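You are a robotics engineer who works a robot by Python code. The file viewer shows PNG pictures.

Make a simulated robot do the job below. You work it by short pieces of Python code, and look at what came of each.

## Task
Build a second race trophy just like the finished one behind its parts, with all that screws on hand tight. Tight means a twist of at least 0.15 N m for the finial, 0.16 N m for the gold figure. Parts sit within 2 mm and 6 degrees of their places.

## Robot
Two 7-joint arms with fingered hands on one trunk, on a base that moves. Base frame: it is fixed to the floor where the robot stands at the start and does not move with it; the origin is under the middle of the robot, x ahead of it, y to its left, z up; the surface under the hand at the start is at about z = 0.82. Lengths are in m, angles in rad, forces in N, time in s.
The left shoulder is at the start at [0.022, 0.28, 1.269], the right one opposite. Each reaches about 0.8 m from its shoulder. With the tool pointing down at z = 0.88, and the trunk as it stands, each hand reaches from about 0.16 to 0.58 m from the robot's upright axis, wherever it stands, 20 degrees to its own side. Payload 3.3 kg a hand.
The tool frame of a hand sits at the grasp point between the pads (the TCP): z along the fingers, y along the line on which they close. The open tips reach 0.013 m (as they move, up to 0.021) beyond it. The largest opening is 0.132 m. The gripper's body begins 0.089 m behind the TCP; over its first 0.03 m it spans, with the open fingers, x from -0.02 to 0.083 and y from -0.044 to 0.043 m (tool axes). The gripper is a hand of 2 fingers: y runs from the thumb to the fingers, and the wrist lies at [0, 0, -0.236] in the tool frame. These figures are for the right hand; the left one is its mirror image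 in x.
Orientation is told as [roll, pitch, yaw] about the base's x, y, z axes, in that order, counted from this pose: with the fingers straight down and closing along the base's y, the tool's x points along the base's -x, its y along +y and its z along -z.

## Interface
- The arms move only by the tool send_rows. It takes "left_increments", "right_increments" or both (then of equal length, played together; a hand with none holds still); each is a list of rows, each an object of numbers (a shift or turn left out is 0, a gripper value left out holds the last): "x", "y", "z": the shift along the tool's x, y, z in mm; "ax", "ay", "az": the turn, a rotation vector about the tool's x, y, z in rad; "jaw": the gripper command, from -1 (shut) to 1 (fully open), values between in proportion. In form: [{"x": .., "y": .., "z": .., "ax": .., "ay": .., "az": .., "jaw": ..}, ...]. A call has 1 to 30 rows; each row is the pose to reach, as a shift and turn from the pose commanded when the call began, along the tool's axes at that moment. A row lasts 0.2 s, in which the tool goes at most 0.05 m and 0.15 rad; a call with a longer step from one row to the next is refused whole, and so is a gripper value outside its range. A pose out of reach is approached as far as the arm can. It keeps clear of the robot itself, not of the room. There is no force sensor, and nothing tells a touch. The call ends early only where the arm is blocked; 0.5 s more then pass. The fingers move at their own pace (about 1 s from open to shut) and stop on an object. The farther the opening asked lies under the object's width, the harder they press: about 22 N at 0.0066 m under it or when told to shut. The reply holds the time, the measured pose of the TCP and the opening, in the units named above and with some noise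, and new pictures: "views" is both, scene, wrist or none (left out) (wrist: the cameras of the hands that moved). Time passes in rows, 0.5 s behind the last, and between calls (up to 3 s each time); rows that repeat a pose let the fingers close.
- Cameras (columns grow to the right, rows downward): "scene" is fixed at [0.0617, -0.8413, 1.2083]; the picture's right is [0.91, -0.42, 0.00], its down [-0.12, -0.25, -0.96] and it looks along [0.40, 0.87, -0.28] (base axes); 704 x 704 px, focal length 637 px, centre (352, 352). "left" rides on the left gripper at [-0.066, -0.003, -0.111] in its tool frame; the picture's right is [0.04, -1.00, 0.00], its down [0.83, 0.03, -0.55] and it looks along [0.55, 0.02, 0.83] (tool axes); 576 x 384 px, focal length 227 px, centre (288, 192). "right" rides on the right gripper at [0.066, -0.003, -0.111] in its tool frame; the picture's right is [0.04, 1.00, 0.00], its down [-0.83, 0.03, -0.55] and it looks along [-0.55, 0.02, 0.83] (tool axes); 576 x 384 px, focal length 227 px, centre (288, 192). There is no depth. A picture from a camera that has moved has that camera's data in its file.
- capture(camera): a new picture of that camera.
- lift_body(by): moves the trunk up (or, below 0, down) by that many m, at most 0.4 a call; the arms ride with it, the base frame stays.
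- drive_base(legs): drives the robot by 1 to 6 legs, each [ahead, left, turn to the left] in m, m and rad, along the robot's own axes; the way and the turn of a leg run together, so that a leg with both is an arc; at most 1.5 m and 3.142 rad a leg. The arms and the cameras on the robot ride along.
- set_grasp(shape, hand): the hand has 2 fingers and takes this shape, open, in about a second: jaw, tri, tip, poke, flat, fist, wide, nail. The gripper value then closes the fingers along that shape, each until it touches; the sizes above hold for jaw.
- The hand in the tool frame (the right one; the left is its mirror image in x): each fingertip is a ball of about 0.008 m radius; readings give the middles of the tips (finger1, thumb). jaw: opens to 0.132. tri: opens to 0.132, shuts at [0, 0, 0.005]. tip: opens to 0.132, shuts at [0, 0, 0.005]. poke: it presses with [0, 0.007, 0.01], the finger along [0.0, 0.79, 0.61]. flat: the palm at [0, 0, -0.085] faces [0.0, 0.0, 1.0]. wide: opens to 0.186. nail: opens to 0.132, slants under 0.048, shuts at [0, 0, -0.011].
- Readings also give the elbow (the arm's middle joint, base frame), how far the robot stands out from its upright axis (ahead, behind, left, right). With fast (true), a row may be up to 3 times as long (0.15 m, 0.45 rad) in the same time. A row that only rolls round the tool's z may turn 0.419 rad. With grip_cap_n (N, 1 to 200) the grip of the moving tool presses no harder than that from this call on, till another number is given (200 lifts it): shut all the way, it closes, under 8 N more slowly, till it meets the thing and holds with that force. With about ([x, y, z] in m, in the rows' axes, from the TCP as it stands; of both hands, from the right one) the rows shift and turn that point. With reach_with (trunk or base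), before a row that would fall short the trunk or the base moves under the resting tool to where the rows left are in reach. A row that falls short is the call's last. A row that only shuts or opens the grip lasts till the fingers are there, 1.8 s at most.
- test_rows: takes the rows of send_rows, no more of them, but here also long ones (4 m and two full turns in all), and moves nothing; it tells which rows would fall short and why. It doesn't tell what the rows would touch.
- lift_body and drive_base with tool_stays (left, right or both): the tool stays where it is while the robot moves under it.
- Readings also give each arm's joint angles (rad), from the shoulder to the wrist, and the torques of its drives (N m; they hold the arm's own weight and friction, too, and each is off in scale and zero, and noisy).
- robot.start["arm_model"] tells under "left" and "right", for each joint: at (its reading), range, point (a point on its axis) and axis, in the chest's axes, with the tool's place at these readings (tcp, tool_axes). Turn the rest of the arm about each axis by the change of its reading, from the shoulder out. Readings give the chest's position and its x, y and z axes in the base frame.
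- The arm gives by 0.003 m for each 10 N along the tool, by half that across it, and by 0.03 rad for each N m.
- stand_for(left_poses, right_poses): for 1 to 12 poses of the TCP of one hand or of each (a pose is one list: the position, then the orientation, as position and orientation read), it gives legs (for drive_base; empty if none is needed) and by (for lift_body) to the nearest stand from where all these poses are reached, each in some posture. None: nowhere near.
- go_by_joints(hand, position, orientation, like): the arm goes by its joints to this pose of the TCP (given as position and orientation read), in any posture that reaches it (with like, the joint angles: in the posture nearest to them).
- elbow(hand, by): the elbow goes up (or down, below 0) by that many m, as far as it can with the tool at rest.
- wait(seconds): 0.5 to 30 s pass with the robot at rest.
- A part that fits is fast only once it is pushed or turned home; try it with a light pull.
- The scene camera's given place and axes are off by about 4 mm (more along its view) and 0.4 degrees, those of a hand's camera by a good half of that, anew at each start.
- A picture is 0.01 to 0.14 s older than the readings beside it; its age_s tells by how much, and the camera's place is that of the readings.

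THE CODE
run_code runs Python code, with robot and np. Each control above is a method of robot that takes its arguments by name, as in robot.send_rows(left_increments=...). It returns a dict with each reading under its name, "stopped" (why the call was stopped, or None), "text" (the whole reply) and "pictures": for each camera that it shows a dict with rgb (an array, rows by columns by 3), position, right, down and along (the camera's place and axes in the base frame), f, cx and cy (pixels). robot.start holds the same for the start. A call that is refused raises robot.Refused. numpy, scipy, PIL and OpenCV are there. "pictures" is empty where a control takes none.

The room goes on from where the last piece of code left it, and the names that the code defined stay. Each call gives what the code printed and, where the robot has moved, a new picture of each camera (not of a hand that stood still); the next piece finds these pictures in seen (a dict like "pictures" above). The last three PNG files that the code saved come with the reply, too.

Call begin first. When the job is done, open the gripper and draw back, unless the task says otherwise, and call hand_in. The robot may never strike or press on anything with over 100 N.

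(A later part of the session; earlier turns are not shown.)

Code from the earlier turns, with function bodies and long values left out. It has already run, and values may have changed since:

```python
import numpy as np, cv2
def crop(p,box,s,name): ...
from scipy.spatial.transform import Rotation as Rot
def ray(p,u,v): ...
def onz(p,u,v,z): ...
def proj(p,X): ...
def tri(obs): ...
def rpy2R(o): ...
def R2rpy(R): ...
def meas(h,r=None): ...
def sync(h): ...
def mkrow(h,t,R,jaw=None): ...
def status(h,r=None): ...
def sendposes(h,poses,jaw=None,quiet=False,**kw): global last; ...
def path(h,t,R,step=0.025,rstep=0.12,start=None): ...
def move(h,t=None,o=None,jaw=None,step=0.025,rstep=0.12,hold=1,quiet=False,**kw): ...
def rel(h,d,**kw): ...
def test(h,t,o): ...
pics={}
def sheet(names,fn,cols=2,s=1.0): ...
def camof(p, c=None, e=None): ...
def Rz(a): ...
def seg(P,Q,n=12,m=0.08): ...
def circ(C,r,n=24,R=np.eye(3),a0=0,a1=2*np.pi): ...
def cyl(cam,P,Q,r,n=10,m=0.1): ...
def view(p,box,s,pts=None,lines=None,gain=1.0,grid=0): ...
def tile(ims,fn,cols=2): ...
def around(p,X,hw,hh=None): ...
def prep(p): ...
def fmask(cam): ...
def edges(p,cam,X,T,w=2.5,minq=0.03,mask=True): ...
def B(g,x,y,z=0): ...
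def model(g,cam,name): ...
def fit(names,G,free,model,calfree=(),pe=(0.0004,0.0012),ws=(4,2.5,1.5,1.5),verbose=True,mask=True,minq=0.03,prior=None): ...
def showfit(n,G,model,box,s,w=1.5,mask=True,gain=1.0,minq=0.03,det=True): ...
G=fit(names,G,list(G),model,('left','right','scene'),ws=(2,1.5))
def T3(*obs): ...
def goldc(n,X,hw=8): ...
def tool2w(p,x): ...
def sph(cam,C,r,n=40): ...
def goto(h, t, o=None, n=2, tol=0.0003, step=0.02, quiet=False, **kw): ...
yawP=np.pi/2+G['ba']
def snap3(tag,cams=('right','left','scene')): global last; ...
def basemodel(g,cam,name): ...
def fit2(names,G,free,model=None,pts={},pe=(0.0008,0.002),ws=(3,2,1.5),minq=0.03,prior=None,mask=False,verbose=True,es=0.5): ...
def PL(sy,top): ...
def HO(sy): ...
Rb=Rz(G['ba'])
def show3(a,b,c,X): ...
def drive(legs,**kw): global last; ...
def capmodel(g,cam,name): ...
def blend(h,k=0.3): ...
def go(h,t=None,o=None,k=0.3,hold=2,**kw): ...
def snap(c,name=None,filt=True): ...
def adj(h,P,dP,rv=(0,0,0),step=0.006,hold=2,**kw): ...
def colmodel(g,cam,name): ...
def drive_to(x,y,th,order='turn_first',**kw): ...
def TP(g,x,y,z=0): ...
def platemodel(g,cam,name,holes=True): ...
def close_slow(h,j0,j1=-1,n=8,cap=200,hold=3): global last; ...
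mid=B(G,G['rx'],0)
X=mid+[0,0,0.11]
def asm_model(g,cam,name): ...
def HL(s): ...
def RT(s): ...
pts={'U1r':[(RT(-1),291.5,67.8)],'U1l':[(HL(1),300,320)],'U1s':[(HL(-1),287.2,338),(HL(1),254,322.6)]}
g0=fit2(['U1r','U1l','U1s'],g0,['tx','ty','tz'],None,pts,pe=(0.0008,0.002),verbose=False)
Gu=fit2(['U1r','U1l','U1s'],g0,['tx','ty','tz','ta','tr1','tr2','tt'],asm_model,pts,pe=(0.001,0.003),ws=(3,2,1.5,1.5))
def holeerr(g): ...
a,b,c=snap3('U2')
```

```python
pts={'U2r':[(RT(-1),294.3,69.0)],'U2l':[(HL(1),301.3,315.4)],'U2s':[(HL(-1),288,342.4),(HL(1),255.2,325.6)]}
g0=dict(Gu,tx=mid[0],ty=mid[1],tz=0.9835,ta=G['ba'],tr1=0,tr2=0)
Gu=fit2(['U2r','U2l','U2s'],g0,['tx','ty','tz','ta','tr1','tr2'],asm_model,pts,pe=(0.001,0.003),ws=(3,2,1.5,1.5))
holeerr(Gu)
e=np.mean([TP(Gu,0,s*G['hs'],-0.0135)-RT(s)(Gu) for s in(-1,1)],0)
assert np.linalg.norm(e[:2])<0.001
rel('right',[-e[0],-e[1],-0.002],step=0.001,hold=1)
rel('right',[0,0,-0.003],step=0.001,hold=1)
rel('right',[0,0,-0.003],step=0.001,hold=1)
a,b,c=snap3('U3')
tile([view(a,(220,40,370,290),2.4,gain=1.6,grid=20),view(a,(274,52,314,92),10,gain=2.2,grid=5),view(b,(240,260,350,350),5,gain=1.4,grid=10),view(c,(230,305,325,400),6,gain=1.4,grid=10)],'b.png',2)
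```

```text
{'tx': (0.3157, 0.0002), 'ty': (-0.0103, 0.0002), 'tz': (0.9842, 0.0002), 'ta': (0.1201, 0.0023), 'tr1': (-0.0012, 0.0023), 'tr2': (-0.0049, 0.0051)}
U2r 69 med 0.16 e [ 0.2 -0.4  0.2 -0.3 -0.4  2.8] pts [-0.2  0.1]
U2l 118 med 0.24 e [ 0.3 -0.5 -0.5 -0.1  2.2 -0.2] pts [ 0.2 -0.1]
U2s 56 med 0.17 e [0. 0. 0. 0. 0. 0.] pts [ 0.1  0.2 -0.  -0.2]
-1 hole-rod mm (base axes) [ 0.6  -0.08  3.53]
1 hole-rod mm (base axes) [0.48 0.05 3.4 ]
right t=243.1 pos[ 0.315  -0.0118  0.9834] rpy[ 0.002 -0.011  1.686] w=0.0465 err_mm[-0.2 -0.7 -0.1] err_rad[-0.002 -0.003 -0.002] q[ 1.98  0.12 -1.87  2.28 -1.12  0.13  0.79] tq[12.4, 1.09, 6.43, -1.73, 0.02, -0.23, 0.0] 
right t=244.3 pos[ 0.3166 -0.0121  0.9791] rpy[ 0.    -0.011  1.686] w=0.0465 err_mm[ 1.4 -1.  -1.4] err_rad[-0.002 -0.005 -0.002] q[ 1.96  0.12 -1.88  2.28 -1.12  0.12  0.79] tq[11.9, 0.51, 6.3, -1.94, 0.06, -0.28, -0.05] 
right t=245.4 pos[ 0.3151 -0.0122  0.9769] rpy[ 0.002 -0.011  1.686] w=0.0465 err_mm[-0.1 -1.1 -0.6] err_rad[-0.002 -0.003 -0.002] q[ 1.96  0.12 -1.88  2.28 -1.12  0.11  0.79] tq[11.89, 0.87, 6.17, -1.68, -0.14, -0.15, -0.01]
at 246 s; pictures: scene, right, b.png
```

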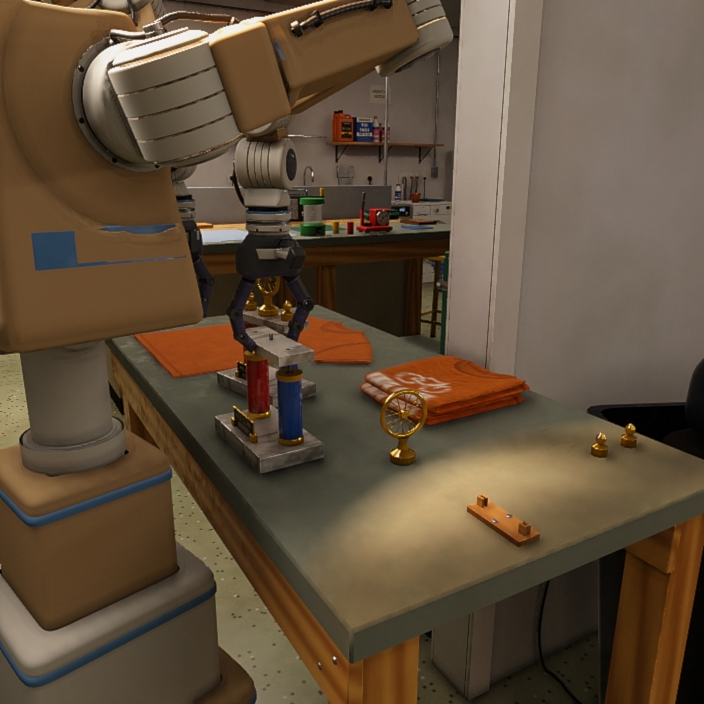

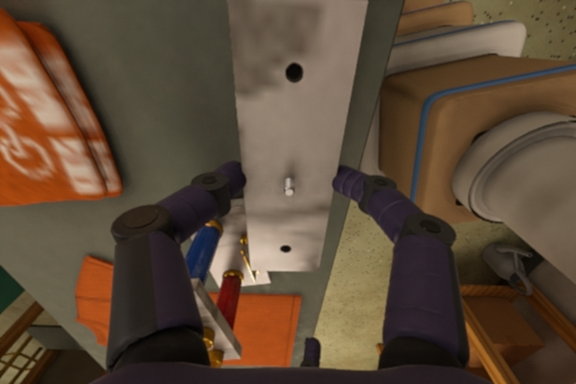

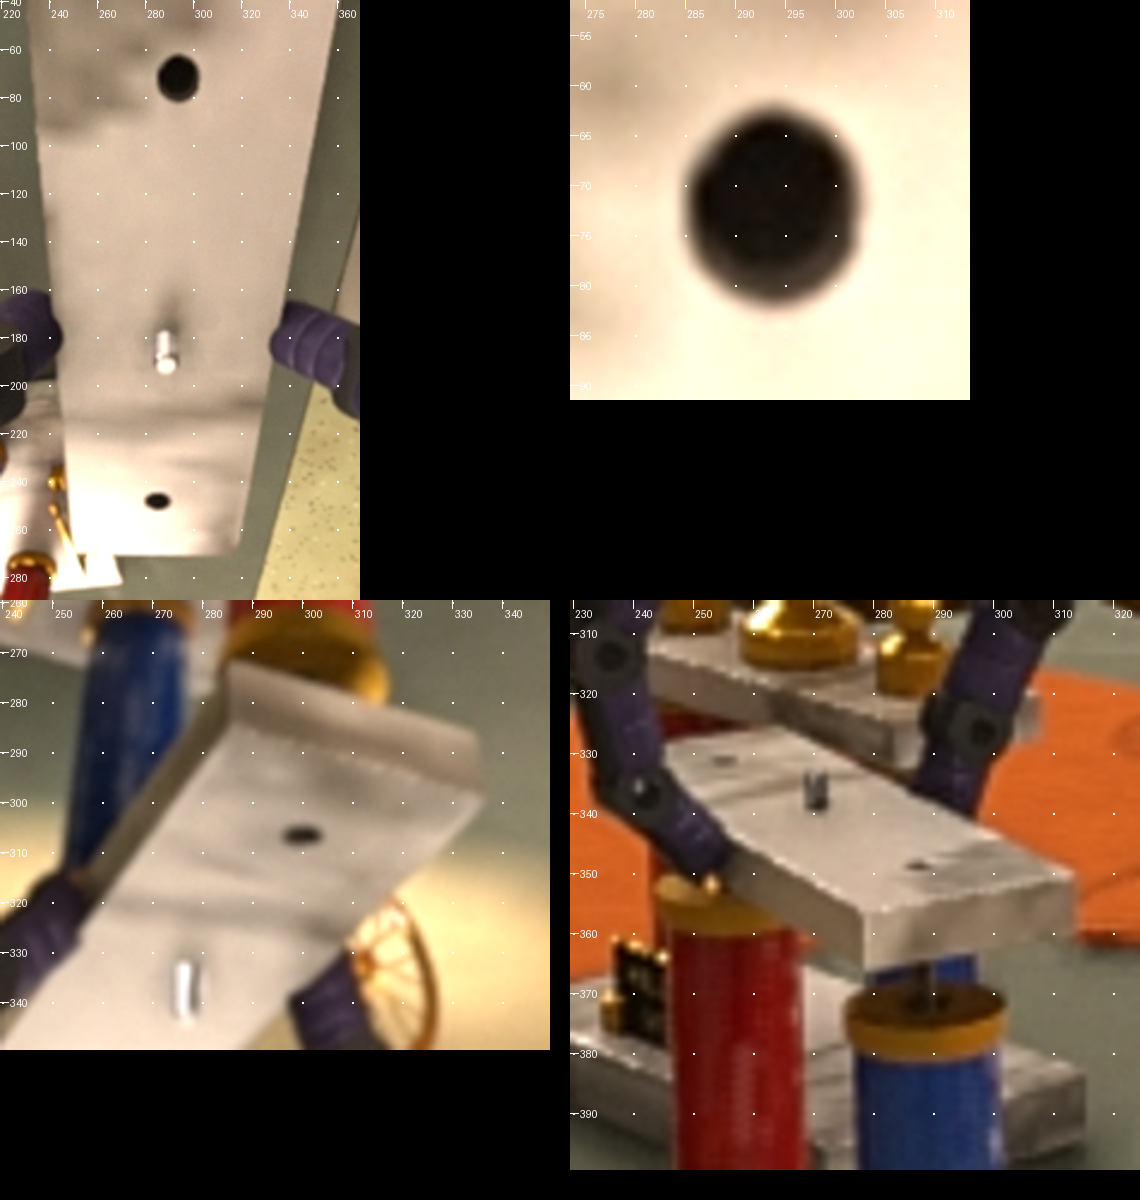

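```python
rel('right',[0,0,-0.008],step=0.002,hold=1)
rel('right',[0,0,-0.008],step=0.002,hold=1)
a=snap('right')
rel('right',[0,0,-0.002],step=0.001,hold=1)
rel('right',[0,0,-0.002],step=0.001,hold=1)
a,b,c=snap3('U4')
tile([view(a,(220,40,370,290),2.4,gain=1.3,grid=20),view(b,(240,230,350,330),5,gain=1.4,grid=10),view(c,(230,305,325,400),6,gain=1.4,grid=10)],'b.png',3)
```

```text
right t=247.2 pos[ 0.3153 -0.0126  0.9678] rpy[ 0.002 -0.011  1.686] w=0.0465 err_mm[ 0.1 -1.5 -1.7] err_rad[-0.002 -0.003 -0.002] q[ 1.94  0.11 -1.9   2.27 -1.12  0.08  0.78] tq[12.06, 0.83, 6.37, -1.85, 0.07, -0.29, -0.07] 
right t=248.5 pos[ 0.3147 -0.013   0.961 ] rpy[ 0.004 -0.014  1.688] w=0.0465 err_mm[-0.5 -1.9 -0.5] err_rad[ 0. -0.  0.] q[ 1.91  0.11 -1.92  2.26 -1.12  0.06  0.78] tq[11.97, 0.36, 5.94, -1.44, -0.21, -0.13, -0.01] 
right t=249.4 pos[ 0.3152 -0.0122  0.9581] rpy[ 0.002 -0.011  1.687] w=0.0465 err_mm[ 0.  -1.1 -1.4] err_rad[-0.002 -0.003 -0.001] q[ 1.91  0.1  -1.92  2.26 -1.12  0.05  0.77] tq[12.38, 0.64, 6.47, -1.55, 0.05, -0.23, -0.02] 
right t=250.4 pos[ 0.3152 -0.0111  0.9577] rpy[ 0.    -0.011  1.687] w=0.0465 err_mm[ 0.  -0.   0.2] err_rad[-0.002 -0.005 -0.001] q[ 1.92  0.1  -1.93  2.25 -1.1   0.05  0.77] tq[11.18, 0.1, 4.61, -1.81, -0.1, -0.53, -0.07]
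at 251 s; pictures: scene, right, b.png
```

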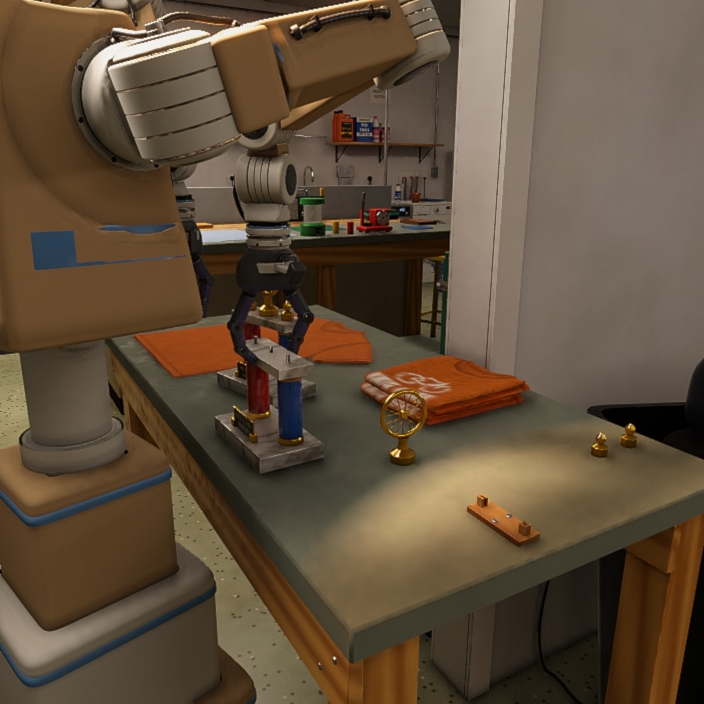

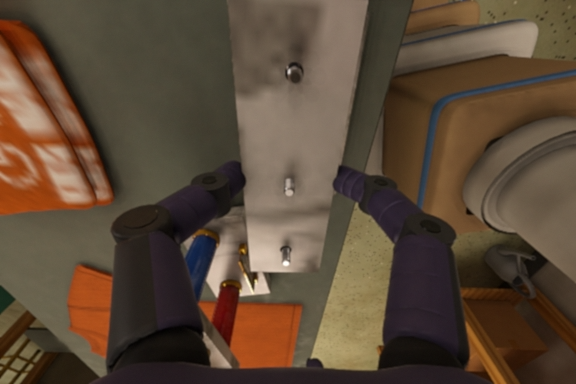

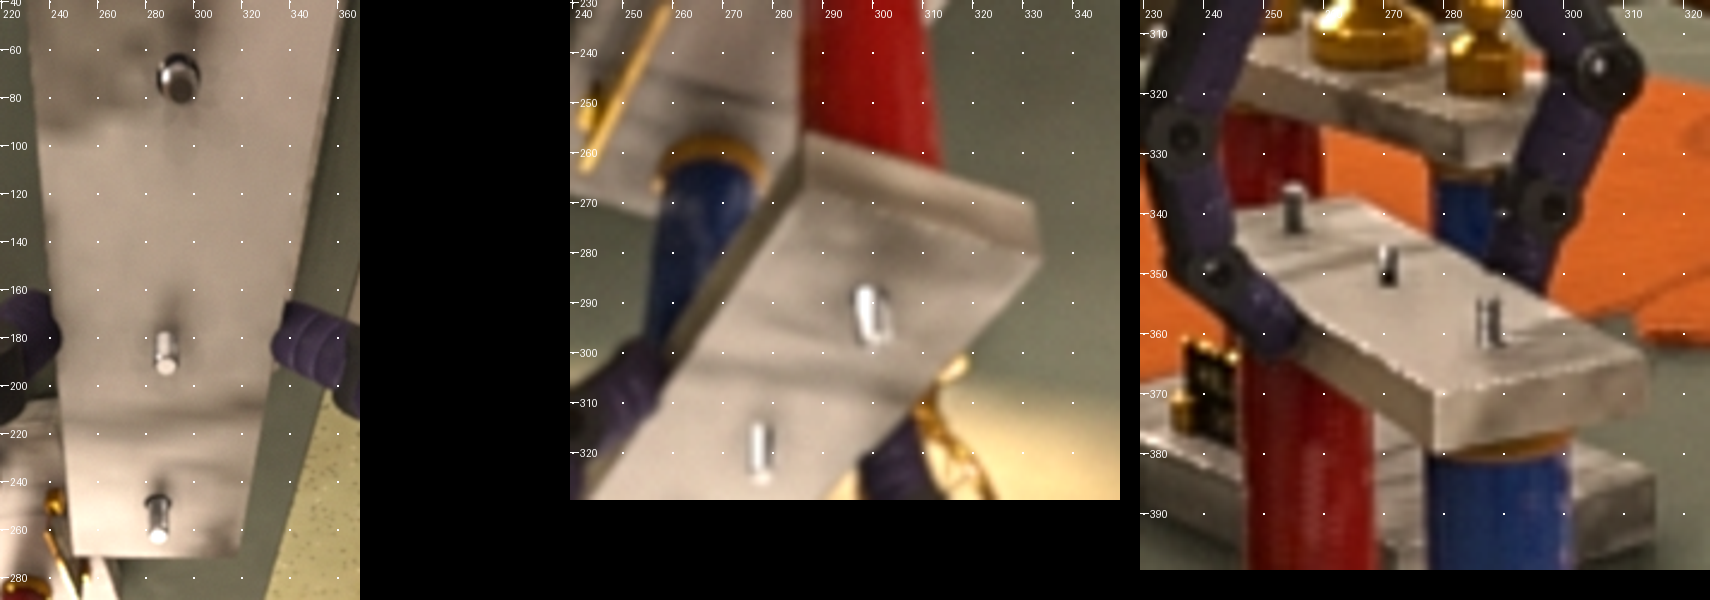

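```python
rel('right',[0,0,0.0005],hold=1,quiet=True)
move('right',jaw=0.15,hold=4)
go('right',[mid[0],mid[1],0.995],[0,0,yawP],step=0.01);snap('right','V1');snap('left','V1l');snap('scene','V1s')
go('right',[mid[0]+0.01,mid[1],1.0],[0,0,0.9],jaw=0.6);snap('right','V2')
go('right',[mid[0]+0.025,mid[1],1.0],[0,0,0.12]);snap('right','V3')
tile([view(pics[n],around(pics[n],mid+[0,0,0.115],125,125),2.6,gain=1.2,grid=20) for n in('V1','V2','V3')],'b.png',3)
```

```text
right t=253.4 pos[ 0.3148 -0.012   0.9566] rpy[ 0.    -0.011  1.687] w=0.0764 err_mm[-0.4 -0.9 -1.4] err_rad[-0.002 -0.005 -0.001] q[ 1.91  0.1  -1.94  2.25 -1.1   0.04  0.77] tq[11.62, 0.64, 5.63, -1.4, 0.0, -0.22, -0.03] 
right t=254.7 pos[ 0.3148 -0.0107  0.993 ] rpy[ 0.001 -0.002  1.687] w=0.0764 err_mm[-0.5 -0.3 -2. ] err_rad[ 0.002  0.001 -0.003] q[ 2.    0.12 -1.85  2.28 -1.13  0.18  0.8 ] tq[11.13, 0.57, 5.49, -2.0, -0.02, -0.16, -0.05] 
right t=256.6 pos[ 0.3248 -0.0121  1.    ] rpy[-0.008  0.003  0.9  ] w=0.1038 err_mm[-0.5 -1.7  0. ] err_rad[-0.007 -0.004  0.   ] q[ 2.01  0.14 -1.82  2.25 -1.17  0.21  1.54] tq[11.88, 0.21, 5.63, -1.92, -0.06, -0.21, -0.08] 
right t=258.5 pos[ 0.3399 -0.0092  0.9997] rpy[-0.001  0.003  0.123] w=0.1038 err_mm[-0.4  1.2 -0.3] err_rad[-0.001  0.003  0.003] q[ 1.98  0.18 -1.82  2.2  -1.21  0.22  2.24] tq[11.94, -0.13, 6.01, -1.85, -0.01, -0.23, -0.07]
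at 259 s; pictures: scene, right, b.png
```

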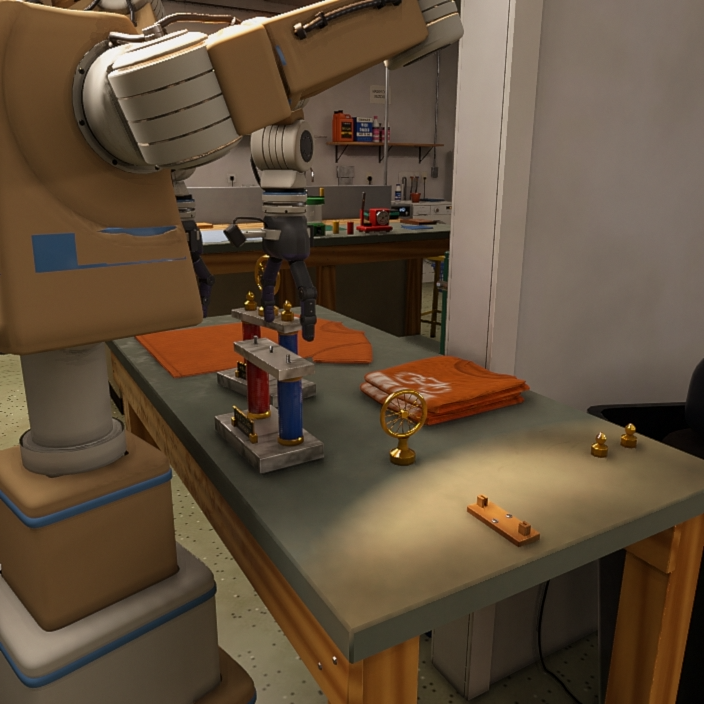

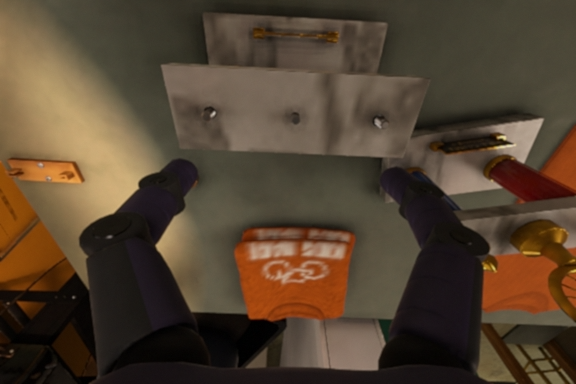

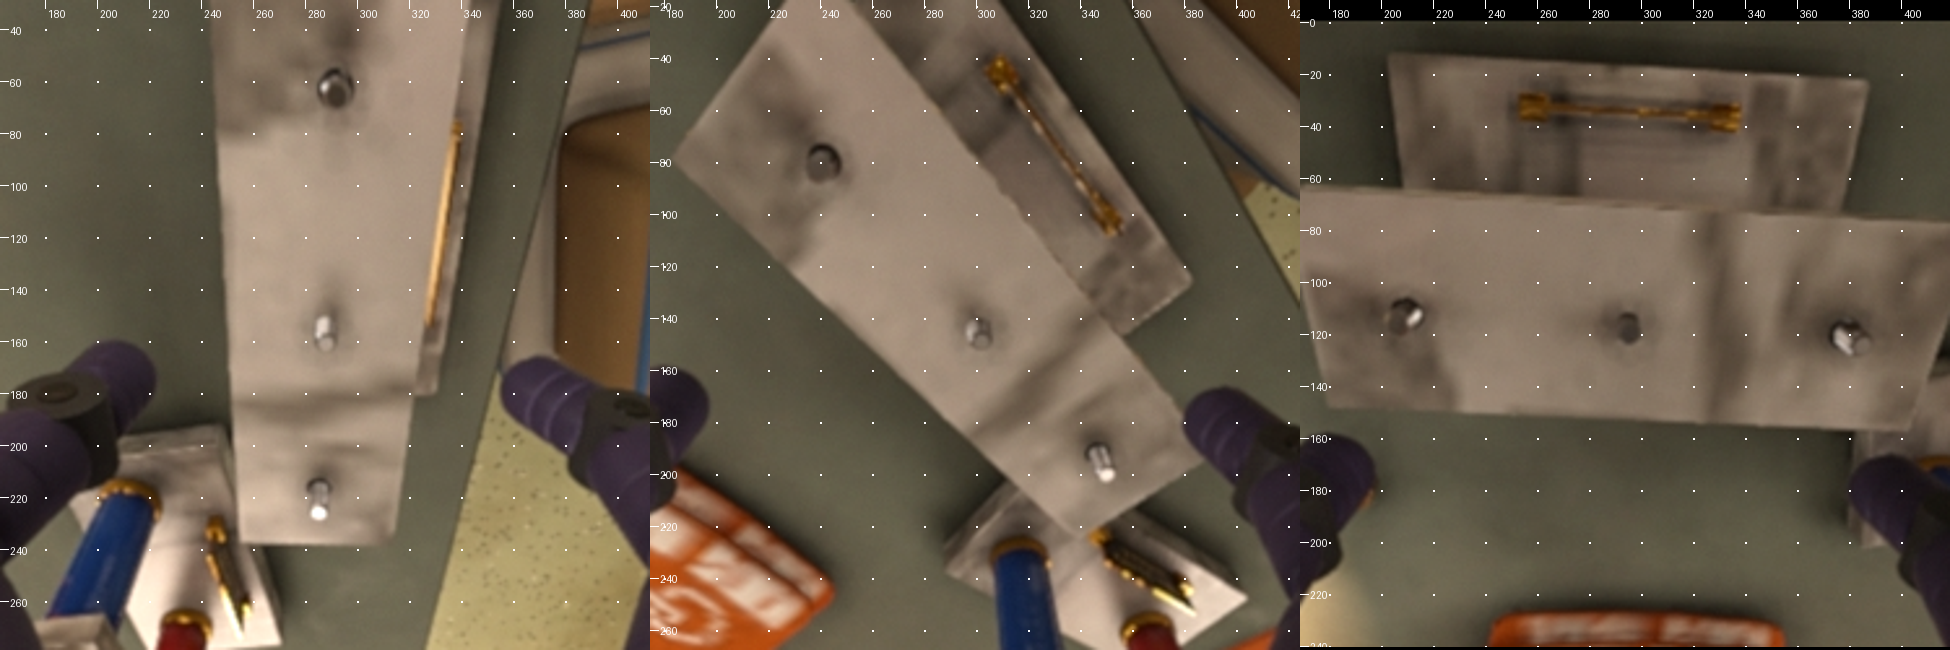

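```python
def pm2(g,cam,name):
    X,T,k=platemodel(g,cam,name,False); return X,T,k
pts={'V1':[(RT(-1),291.7,64.2),(RT(1),285,225.3)],'V2':[(RT(-1),240.5,82.3),(RT(1),350,199.8)],'V3':[(RT(-1),206.8,116),(RT(1),382.5,123.3)]}
Gv=fit2(['V1','V2','V3','V1s'],dict(Gu,tz=0.9565),['tx','ty','tz','ta','rz'],pm2,pts,pe=(0.0007,0.002),mask=True)
holeerr(Gv)
S_avg=np.mean([snap('scene')['rgb'].astype(float) for i in range(3)],0)
pics['Savg']=dict(pics['S0'],rgb=S_avg);pics['Savg'].pop('lin',None)
tile([view(pics['Savg'],(585,415,645,465),11,gain=1.3,grid=5),view(pics['Savg'],(372,382,434,470),7,gain=1.4,grid=10),view(pics['L4'],(220,245,380,310),4.2,gain=1.3,grid=10),view(pics['Savg'],(235,250,305,330),7,gain=1.4,grid=10)],'b.png')
```

```text
{'tx': (0.3154, 0.0001), 'ty': (-0.0107, 0.0001), 'tz': (0.957, 0.0001), 'ta': (0.1149, 0.0014), 'rz': (0.1245, 0.0003)}
V1 56 med 0.16 e [-0.4  0.4 -1.2 -2.7 -0.2 -1.5] pts [ 0.4  1.   0.3 -1. ]
V2 65 med 0.13 e [ 1.  -0.5 -0.4 -1.9 -1.4  2.1] pts [-0.6  0.6  0.1 -0.8]
V3 56 med 0.21 e [ 0.2 -0.4  0.2 -0.5 -0.1  1.2] pts [-0.8  0.2  0.4  0.5]
V1s 68 med 0.12 e [0. 0. 0. 0. 0. 0.] pts []
-1 hole-rod mm (base axes) [ -0.05  -0.44 -23.2 ]
1 hole-rod mm (base axes) [  0.39  -0.3  -23.34]
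at 259 s; pictures: b.png
```

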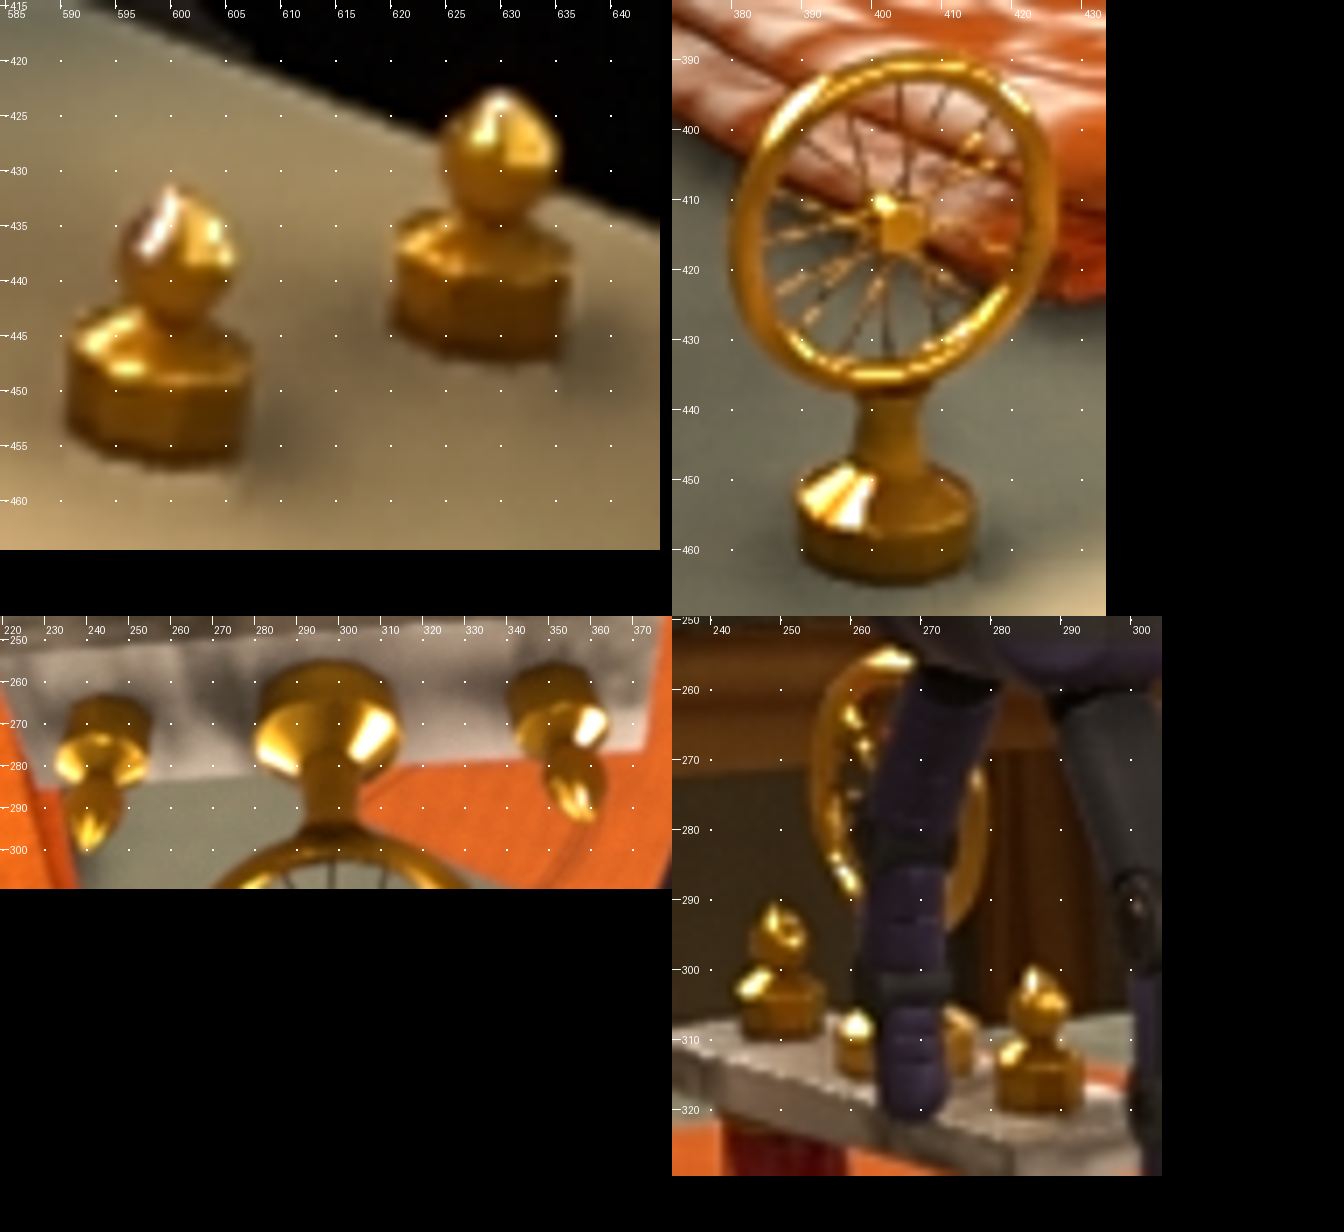

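```python
G.update({k:Gv[k] for k in('tx','ty','tz','ta','rz','tt')});G.update(tr1=0,tr2=0)
go('right',[0.36,-0.05,1.03],[0,0,0.12],jaw=-0.2)
go('right',[0.44,-0.30,1.02],[0,0,0.12])
drive_to(0.058,-0.025,0.78)
for t,o in (([0.722,-0.241,0.835],[0,0,0.3]),([0.722,-0.241,0.835],[0,0,1.5]),([0.786,-0.2335,0.835],[0,0,0.3])):
    print(t,o,test('right',t,o))
```

```text
right t=260.6 pos[ 0.3607 -0.0506  1.0292] rpy[-0.002  0.004  0.127] w=0.0525 err_mm[ 0.7 -0.6 -0.8] err_rad[-0.002  0.004  0.007] q[ 2.07  0.36 -1.82  2.29 -1.22  0.3   2.15] tq[11.02, -0.95, 5.76, -2.3, 0.06, -0.23, -0.01] 
right t=263.4 pos[ 0.4384 -0.2987  1.019 ] rpy[-0.001 -0.004  0.118] w=0.0524 err_mm[-1.6  1.3 -1. ] err_rad[-0.001 -0.004 -0.002] q[ 2.46  1.26 -2.32  2.31 -1.48  0.24  1.2 ] tq[6.91, -10.21, 6.13, -1.71, -0.06, -0.31, 0.01] 
None [0.0559, -0.0263, 0.788] [0.315, 0.305, 0.337, 0.624] [0.062, -0.0246, 1.2657]
left t=266.2 pos[0.1529 0.19   0.9849] rpy[ 0.001 -0.004  2.587] w=0.0655 err_mm[-0.1 -0.1 -0.5] err_rad[0.    0.    0.003] q[ 2.34 -0.15 -2.17  2.3  -0.58  0.18  0.96] tq[8.35, 3.35, 2.93, -1.61, 0.08, 0.05, 0.06] 
right t=266.2 pos[ 0.5414 -0.1349  1.019 ] rpy[-0.003 -0.005  0.551] w=0.0524 err_mm[-1.4  0.4 -0.7] err_rad[ 0.001 -0.003 -0.001] q[ 2.46  1.26 -2.33  2.31 -1.48  0.24  1.2 ] tq[7.15, -9.83, 6.05, -1.73, -0.04, -0.2, -0.05] 
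[0.722, -0.241, 0.835] [0, 0, 0.3] every row is in reach
right fingertips at the last pose, as now bent (base frame): [[0.709, -0.209, 0.831], [0.729, -0.274, 0.831]]
[0.722, -0.241, 0.835] [0, 0, 1.5] every row is in reach
right fingertips at the last pose, as now bent (base frame): [[0.685, -0.239, 0.831], [0.754, -0.244, 0.831]]
[0.786, -0.2335, 0.835] [0, 0, 0.3] every row is in reach
right fingertips at the last pose, as now bent (base frame): [[0.773, -0.201, 0.831], [0.793, -0.267, 0.831]]
at 266 s; pictures: scene, right, left
```

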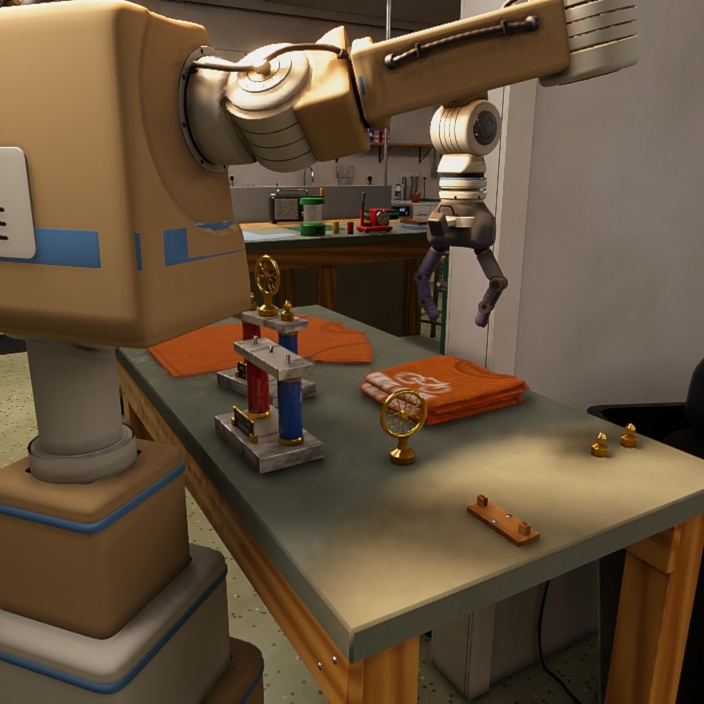

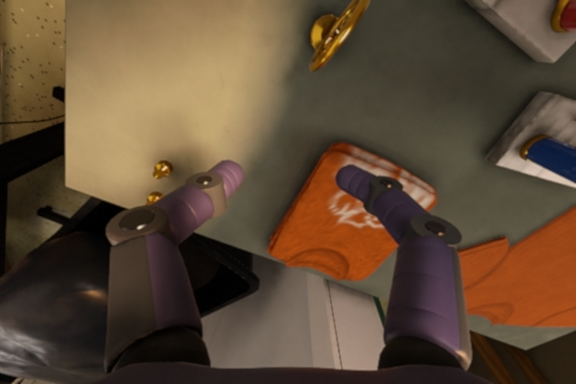

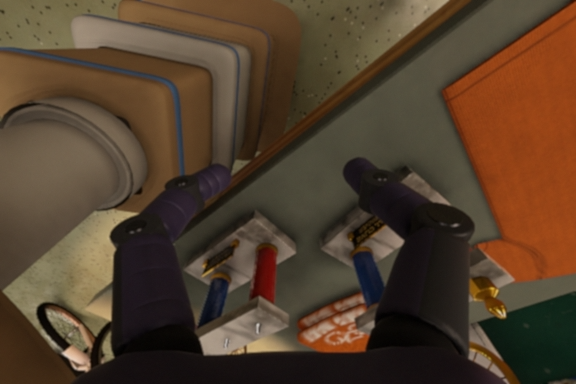

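```python
go('right',[0.70,-0.24,0.95],[0,0,0.1])
go('right',[0.722,-0.241,0.885],[0,0,0.1],step=0.015);snap('right','F1')
go('right',[0.75,-0.20,0.88],[0,0,1.5]);snap('right','F2')
go('right',[0.77,-0.238,0.88],[0,0,0.1]);snap('right','F3')
fA=np.array([0.722,-0.241,0.82]);fB=np.array([0.786,-0.2335,0.82])
tile([view(pics[n],around(pics[n],f+[0,0,0.015],32),7.5,gain=1.2,grid=10) for f in(fA,fB) for n in('F1','F2','F3')],'b.png',3)
```

```text
right t=269.4 pos[ 0.6948 -0.2403  0.9501] rpy[-0.004 -0.004  0.104] w=0.0524 err_mm[-5.2 -0.3  0.1] err_rad[-0.004 -0.004  0.004] q[ 2.16  1.36 -2.36  1.42 -1.37  0.14  0.71] tq[7.86, -10.43, 6.75, -1.55, 0.07, -0.15, 0.01] 
right t=271.1 pos[ 0.7197 -0.2422  0.8847] rpy[ 0.003 -0.003  0.101] w=0.0524 err_mm[-2.3 -1.2 -0.3] err_rad[ 0.003 -0.003  0.001] q[ 1.78  1.26 -2.23  1.19 -1.13  0.22  0.65] tq[8.95, -4.76, 5.22, -2.13, 0.04, -0.18, -0.06] 
right t=274.0 pos[ 0.7487 -0.2002  0.8812] rpy[ 0.004 -0.001  1.501] w=0.0524 err_mm[-1.3 -0.2  1.2] err_rad[0.001 0.004 0.001] q[ 1.62  1.04 -2.16  0.9  -1.12  0.35 -0.78] tq[12.12, -0.81, 4.32, -2.15, 0.03, -0.34, 0.01] 
right t=277.1 pos[ 0.7715 -0.2372  0.8788] rpy[0.    0.005 0.1  ] w=0.0524 err_mm[ 1.5  0.8 -1.2] err_rad[-0.     0.005 -0.   ] q[ 1.43  0.88 -2.09  0.34 -1.23  0.56  0.27] tq[12.57, 2.05, 1.77, -2.83, 0.01, -0.32, -0.06]
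at 277 s; pictures: scene, right, b.png
```

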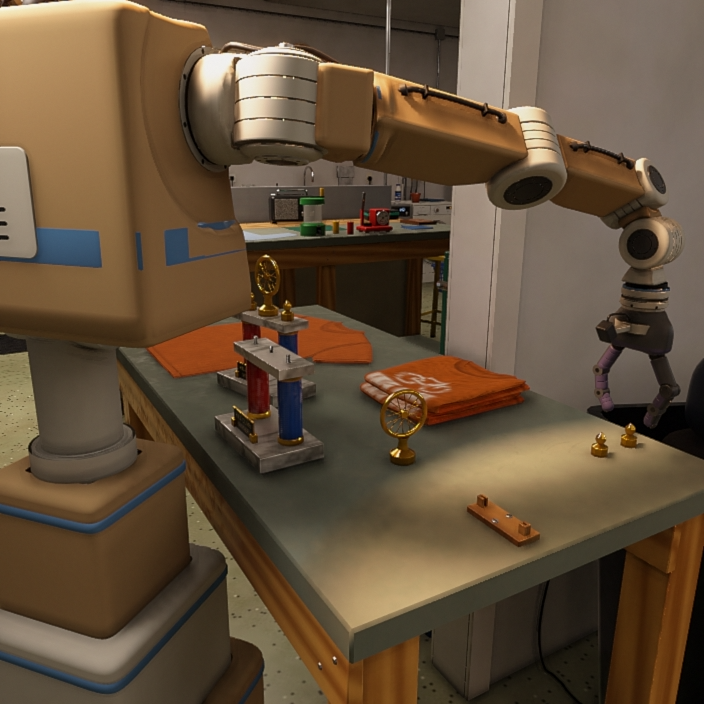

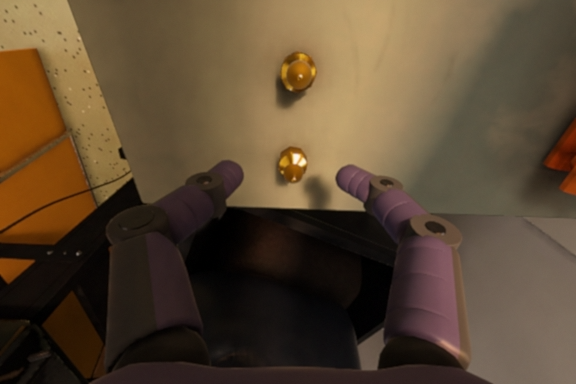

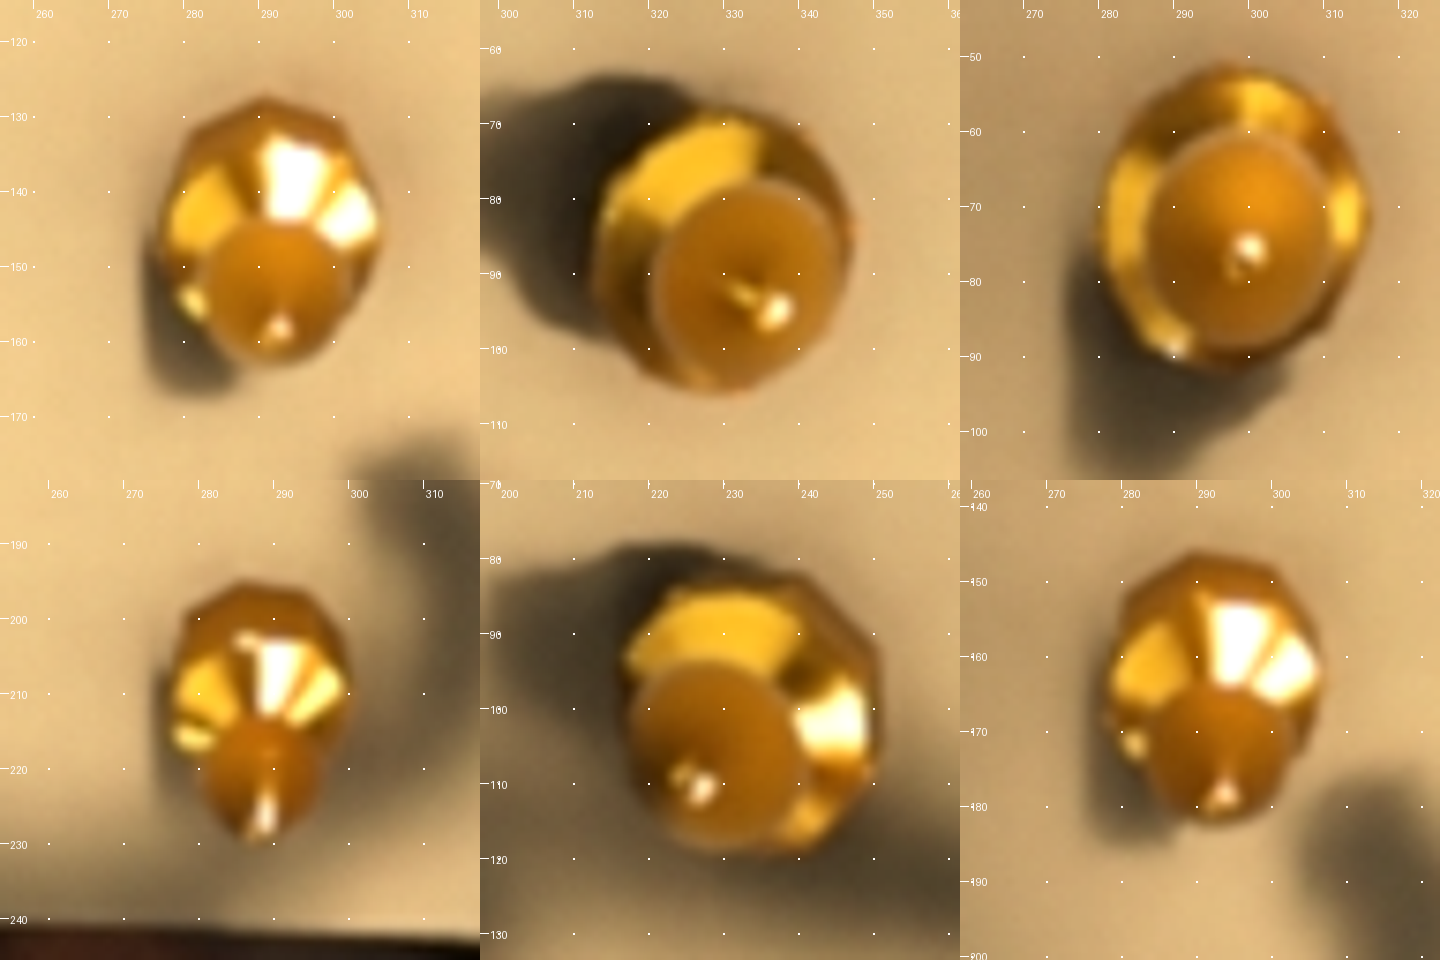

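```python
G.update(fx=0.722,fy=-0.241,fz=0.82,fa=0.1,f1=0,f2=0,fR=0.0115,fh=0.011,fb=0.0225,fr=0.0072)
def FR(g): return Rot.from_rotvec([g['f1'],g['f2'],0]).as_matrix()@Rz(g['fa'])
def finmodel(g,cam,name,ball=True):
    C=np.array([g['fx'],g['fy'],g['fz']]);R=FR(g);ax=R[:,2]
    a=np.arange(8)*np.pi/4;V=C+g['fR']*np.stack([np.cos(a),np.sin(a),0*a],1)@R.T
    N=np.stack([np.cos(a+np.pi/8),np.sin(a+np.pi/8),0*a],1)@R.T
    front=np.sum(N*(cam['position']-V),1)>0
    Xs=[];Ts=[];K=[]
    for i in range(8):
        j=(i+1)%8
        for P,Q,k in((V[i],V[j],front[i]),(V[i]+ax*g['fh'],V[j]+ax*g['fh'],not front[i]),(V[i],V[i]+ax*g['fh'],front[i]!=front[i-1])):
            X,T=seg(P,Q,3,0.25);Xs.append(X);Ts.append(T);K+=[k]*3
    X=np.vstack(Xs);T=np.vstack(Ts);K=np.array(K)
    Cb=C+ax*g['fb'];d=X-cam['position'];d/=np.linalg.norm(d,axis=1)[:,None];w=Cb-cam['position']
    K&=np.linalg.norm(w-(d@w)[:,None]*d,axis=1)>g['fr']+0.0012
    Xb,Tb=sph(cam,Cb,g['fr'],24);kb=abs((Xb-Cb)@ax)/g['fr']<0.45
    if pics[name]['cam']=='scene':
        K&=(np.tile(np.repeat([0,1,2],3),8)!=1)
    return np.vstack([X,Xb]),np.vstack([T,Tb]),np.r_[K,kb&ball]
def bestfin(names,g0,free=('fx','fy','fa'),**kw):
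    best=None
    for a in np.arange(0,np.pi/4-1e-6,np.pi/16):
        g=fit2(names,dict(g0,fa=a),list(free),finmodel,pe=None,verbose=False,**kw)
        s=[]
        for n in names:
            cam=camof(pics[n]);X,T,k=finmodel(g,cam,n);m,nn,ok,q=edges(pics[n],cam,X,T,1.5,0.03,False);s+=list(np.where(ok,np.minimum(abs(np.sum((proj(cam,X)-m)*nn,1)),0.8),0.8)[k])
        if best is None or np.mean(s)<best[0]: best=(np.mean(s),g)
    return best[1]
gA=bestfin(['F1','F2','F3'],G,ws=(4,3,2,1.5))
gA=fit2(['F1','F2','F3','Savg'],gA,['fx','fy','fa','fR','fh','fb','fr'],finmodel,pe=(0.0007,0.002),ws=(2,1.5,1.5))
gB=bestfin(['F1','F2','F3'],dict(gA,fx=0.786,fy=-0.2335),ws=(4,3,2,1.5))
gB=fit2(['F1','F2','F3','Savg'],gB,['fx','fy','fa'],finmodel,pe=None,ws=(2,1.5,1.5))
tile([showfit(n,g,finmodel,around(pics[n],[g['fx'],g['fy'],0.835],26),7,mask=False) for g in(gA,gB) for n in('F1','F2','F3','Savg')],'b.png',4)
```

```text
{'fx': (0.7217, 0.0004), 'fy': (-0.2392, 0.0003), 'fa': (0.1846, 0.036), 'fR': (0.011, 0.0001), 'fh': (0.0171, 0.0013), 'fb': (0.025, 0.0007), 'fr': (0.0072, 0.0001)}
F1 39 med 0.28 e [-0.2 -0.1  0.  -0.1  0.2 -0. ] pts []
F2 42 med 0.48 e [-0.4  0.7  0.   0.9  0.3 -0.1] pts []
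F3 48 med 0.38 e [ 1.1 -0.1  0.1 -0.  -1.3 -0.1] pts []
Savg 23 med 0.23 e [0. 0. 0. 0. 0. 0.] pts []
{'fx': (0.7848, 0.0001), 'fy': (-0.2328, 0.0001), 'fa': (0.4275, 0.0413)}
F1 30 med 0.6 e [-0.2 -0.1  0.  -0.1  0.2 -0. ] pts []
F2 38 med 0.37 e [-0.4  0.7  0.   0.9  0.3 -0.1] pts []
F3 39 med 0.25 e [ 1.1 -0.1  0.1 -0.  -1.3 -0.1] pts []
Savg 26 med 0.3 e [0. 0. 0. 0. 0. 0.] pts []
at 277 s; pictures: b.png
```

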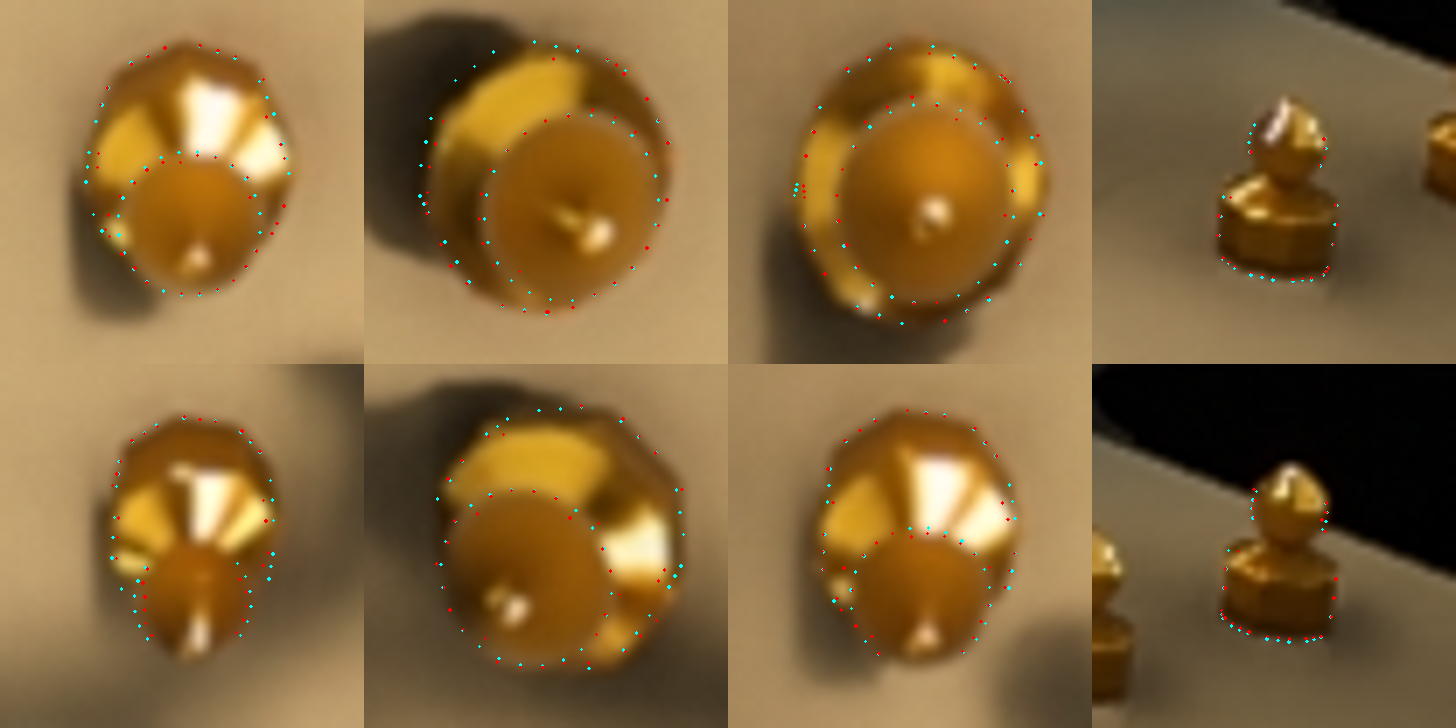

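```python
def FV(k,top=0): return lambda g:np.array([g['fx'],g['fy'],g['fz']])+FR(g)@np.array([g['fR']*np.cos(k*np.pi/4),g['fR']*np.sin(k*np.pi/4),top*g['fh']])
def FB(g): return np.array([g['fx'],g['fy'],g['fz']])+FR(g)[:,2]*g['fb']
for n in('F1','F2','F3'): pics[n].pop('e',None)
pts={'F1':[(FV(5),281,131.5),(FV(4),291,127.3),(FV(3),301,130.5),(FB,292,153.2)],'F3':[(FV(4),297.5,50.7),(FB,298.3,74.2)],'F2':[(FB,333,91.5)],'Savg':[(FB,600.6,438)]}
gA=fit2(['F1','F2','F3','Savg'],dict(G,fa=0.05),['fx','fy','fa','fR','fb'],None,pts,pe=(0.0007,0.002))
pts={'F3':[(FV(5),280.3,151.5),(FV(4),290,145.7),(FV(3),300,147.8),(FB,292.6,172.8)],'F1':[(FV(5),278.3,199.3),(FV(4),286,195),(FV(3),294.3,196.3),(FB,288,220)],'F2':[(FB,229.5,106.3)],'Savg':[(FB,629.9,428.7)]}
gB=fit2(['F1','F2','F3','Savg'],dict(gA,fx=0.786,fy=-0.2335),['fx','fy','fa','fR','fb'],None,pts,pe=None)
```

```text
{'fx': (0.7214, 0.0004), 'fy': (-0.2395, 0.0004), 'fa': (0.1606, 0.0187), 'fR': (0.0108, 0.0002), 'fb': (0.0251, 0.0005)}
F1 0 med None e [-0.1 -0.4 -0.1 -0.3  0.3 -0.4] pts [ 0.3 -0.2  0.  -0.3 -0.2  0.3 -0.2  0.1]
F2 0 med None e [-0.5  0.4  0.2  0.6  0.6  0. ] pts [0.1 0.1]
F3 0 med None e [ 1.1 -0.2  0.2 -0.6 -1.2  0.1] pts [-0.4 -0.1  0.3  0.3]
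Savg 0 med None e [0. 0. 0. 0. 0. 0.] pts [-0.2  0.3]
{'fx': (0.7847, 0.0002), 'fy': (-0.233, 0.0001), 'fa': (0.3448, 0.0171), 'fR': (0.0108, 0.0002), 'fb': (0.0245, 0.0004)}
F1 0 med None e [-0.1 -0.4 -0.1 -0.3  0.3 -0.4] pts [ 0.1 -0.3 -0.3 -0.1  0.1 -0.   0.2  1. ]
F2 0 med None e [-0.5  0.4  0.2  0.6  0.6  0. ] pts [-0.5 -0.1]
F3 0 med None e [ 1.1 -0.2  0.2 -0.6 -1.2  0.1] pts [ 0.7 -0.3 -0.4 -0.  -0.2 -0.3  0.3 -0.3]
Savg 0 med None e [0. 0. 0. 0. 0. 0.] pts [-0.2  1.1]
at 277 s; pictures: none, as the robot has not moved
```

```python
yA=gA['fa']+np.pi/8
go('right',[0.735,-0.2395,0.885],[0,0,yA],jaw=-0.42,hold=4)
go('right',[gA['fx'],gA['fy'],0.875],[0,0,yA],step=0.008)
go('right',[gA['fx'],gA['fy'],0.86],[0,0,yA],step=0.005)
go('right',[gA['fx'],gA['fy'],0.848],[0,0,yA],step=0.005)
go('right',[gA['fx'],gA['fy'],0.838],[0,0,yA],step=0.004)
a,c=snap3('F4',('right','scene'))
def drawfin(p,g,box,s,gain=1.2,grid=10):
    cam=camof(p);ls=[('cyan',proj(cam,np.array([FV(k,t)(g) for k in range(9)]))) for t in(0,1)]
    return view(p,box,s,lines=ls,pts=[('cyan',proj(cam,sph(cam,FB(g),g['fr'],30)[0]))],gain=gain,grid=grid)
tile([drawfin(a,gA,(240,135,340,215),8),drawfin(c,gA,(565,410,635,470),10)],'b.png')
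```

```text
right t=278.7 pos[ 0.7332 -0.2398  0.8856] rpy[ 0.001 -0.003  0.55 ] w=0.0376 err_mm[-1.8 -0.3  0.6] err_rad[ 0.002 -0.002 -0.003] q[ 1.51  1.22 -1.84  1.01 -1.27  0.15  0.05] tq[9.73, 0.33, 5.27, -1.97, -0.04, -0.19, -0.02] 
right t=279.9 pos[ 0.7204 -0.2385  0.8744] rpy[ 0.001 -0.003  0.55 ] w=0.0376 err_mm[-1.   1.  -0.6] err_rad[ 0.002 -0.002 -0.003] q[ 1.48  1.26 -1.82  1.11 -1.24  0.12  0.11] tq[8.93, 1.5, 5.84, -1.49, 0.11, -0.31, 0.01] 
right t=280.9 pos[ 0.7215 -0.2383  0.8606] rpy[ 0.001 -0.003  0.55 ] w=0.0376 err_mm[0.1 1.2 0.6] err_rad[ 0.002 -0.002 -0.003] q[ 1.43  1.25 -1.82  1.09 -1.19  0.14  0.11] tq[9.56, 2.35, 5.49, -1.46, 0.04, -0.3, 0.01] 
right t=282.0 pos[ 0.7218 -0.2396  0.8491] rpy[-0.001 -0.002  0.557] w=0.0376 err_mm[ 0.4 -0.1  1.1] err_rad[ 0.    -0.002  0.004] q[ 1.39  1.23 -1.83  1.06 -1.15  0.15  0.1 ] tq[9.51, 3.08, 5.31, -1.61, 0.02, -0.32, -0.01] 
right t=283.4 pos[ 0.7208 -0.2387  0.8366] rpy[ 0.001 -0.002  0.557] w=0.0376 err_mm[-0.6  0.8 -1.4] err_rad[ 0.002 -0.001  0.004] q[ 1.35  1.21 -1.83  1.04 -1.12  0.16  0.1 ] tq[9.42, 2.36, 4.8, -2.04, -0.06, -0.18, -0.06]
at 284 s; pictures: scene, right, b.png
```

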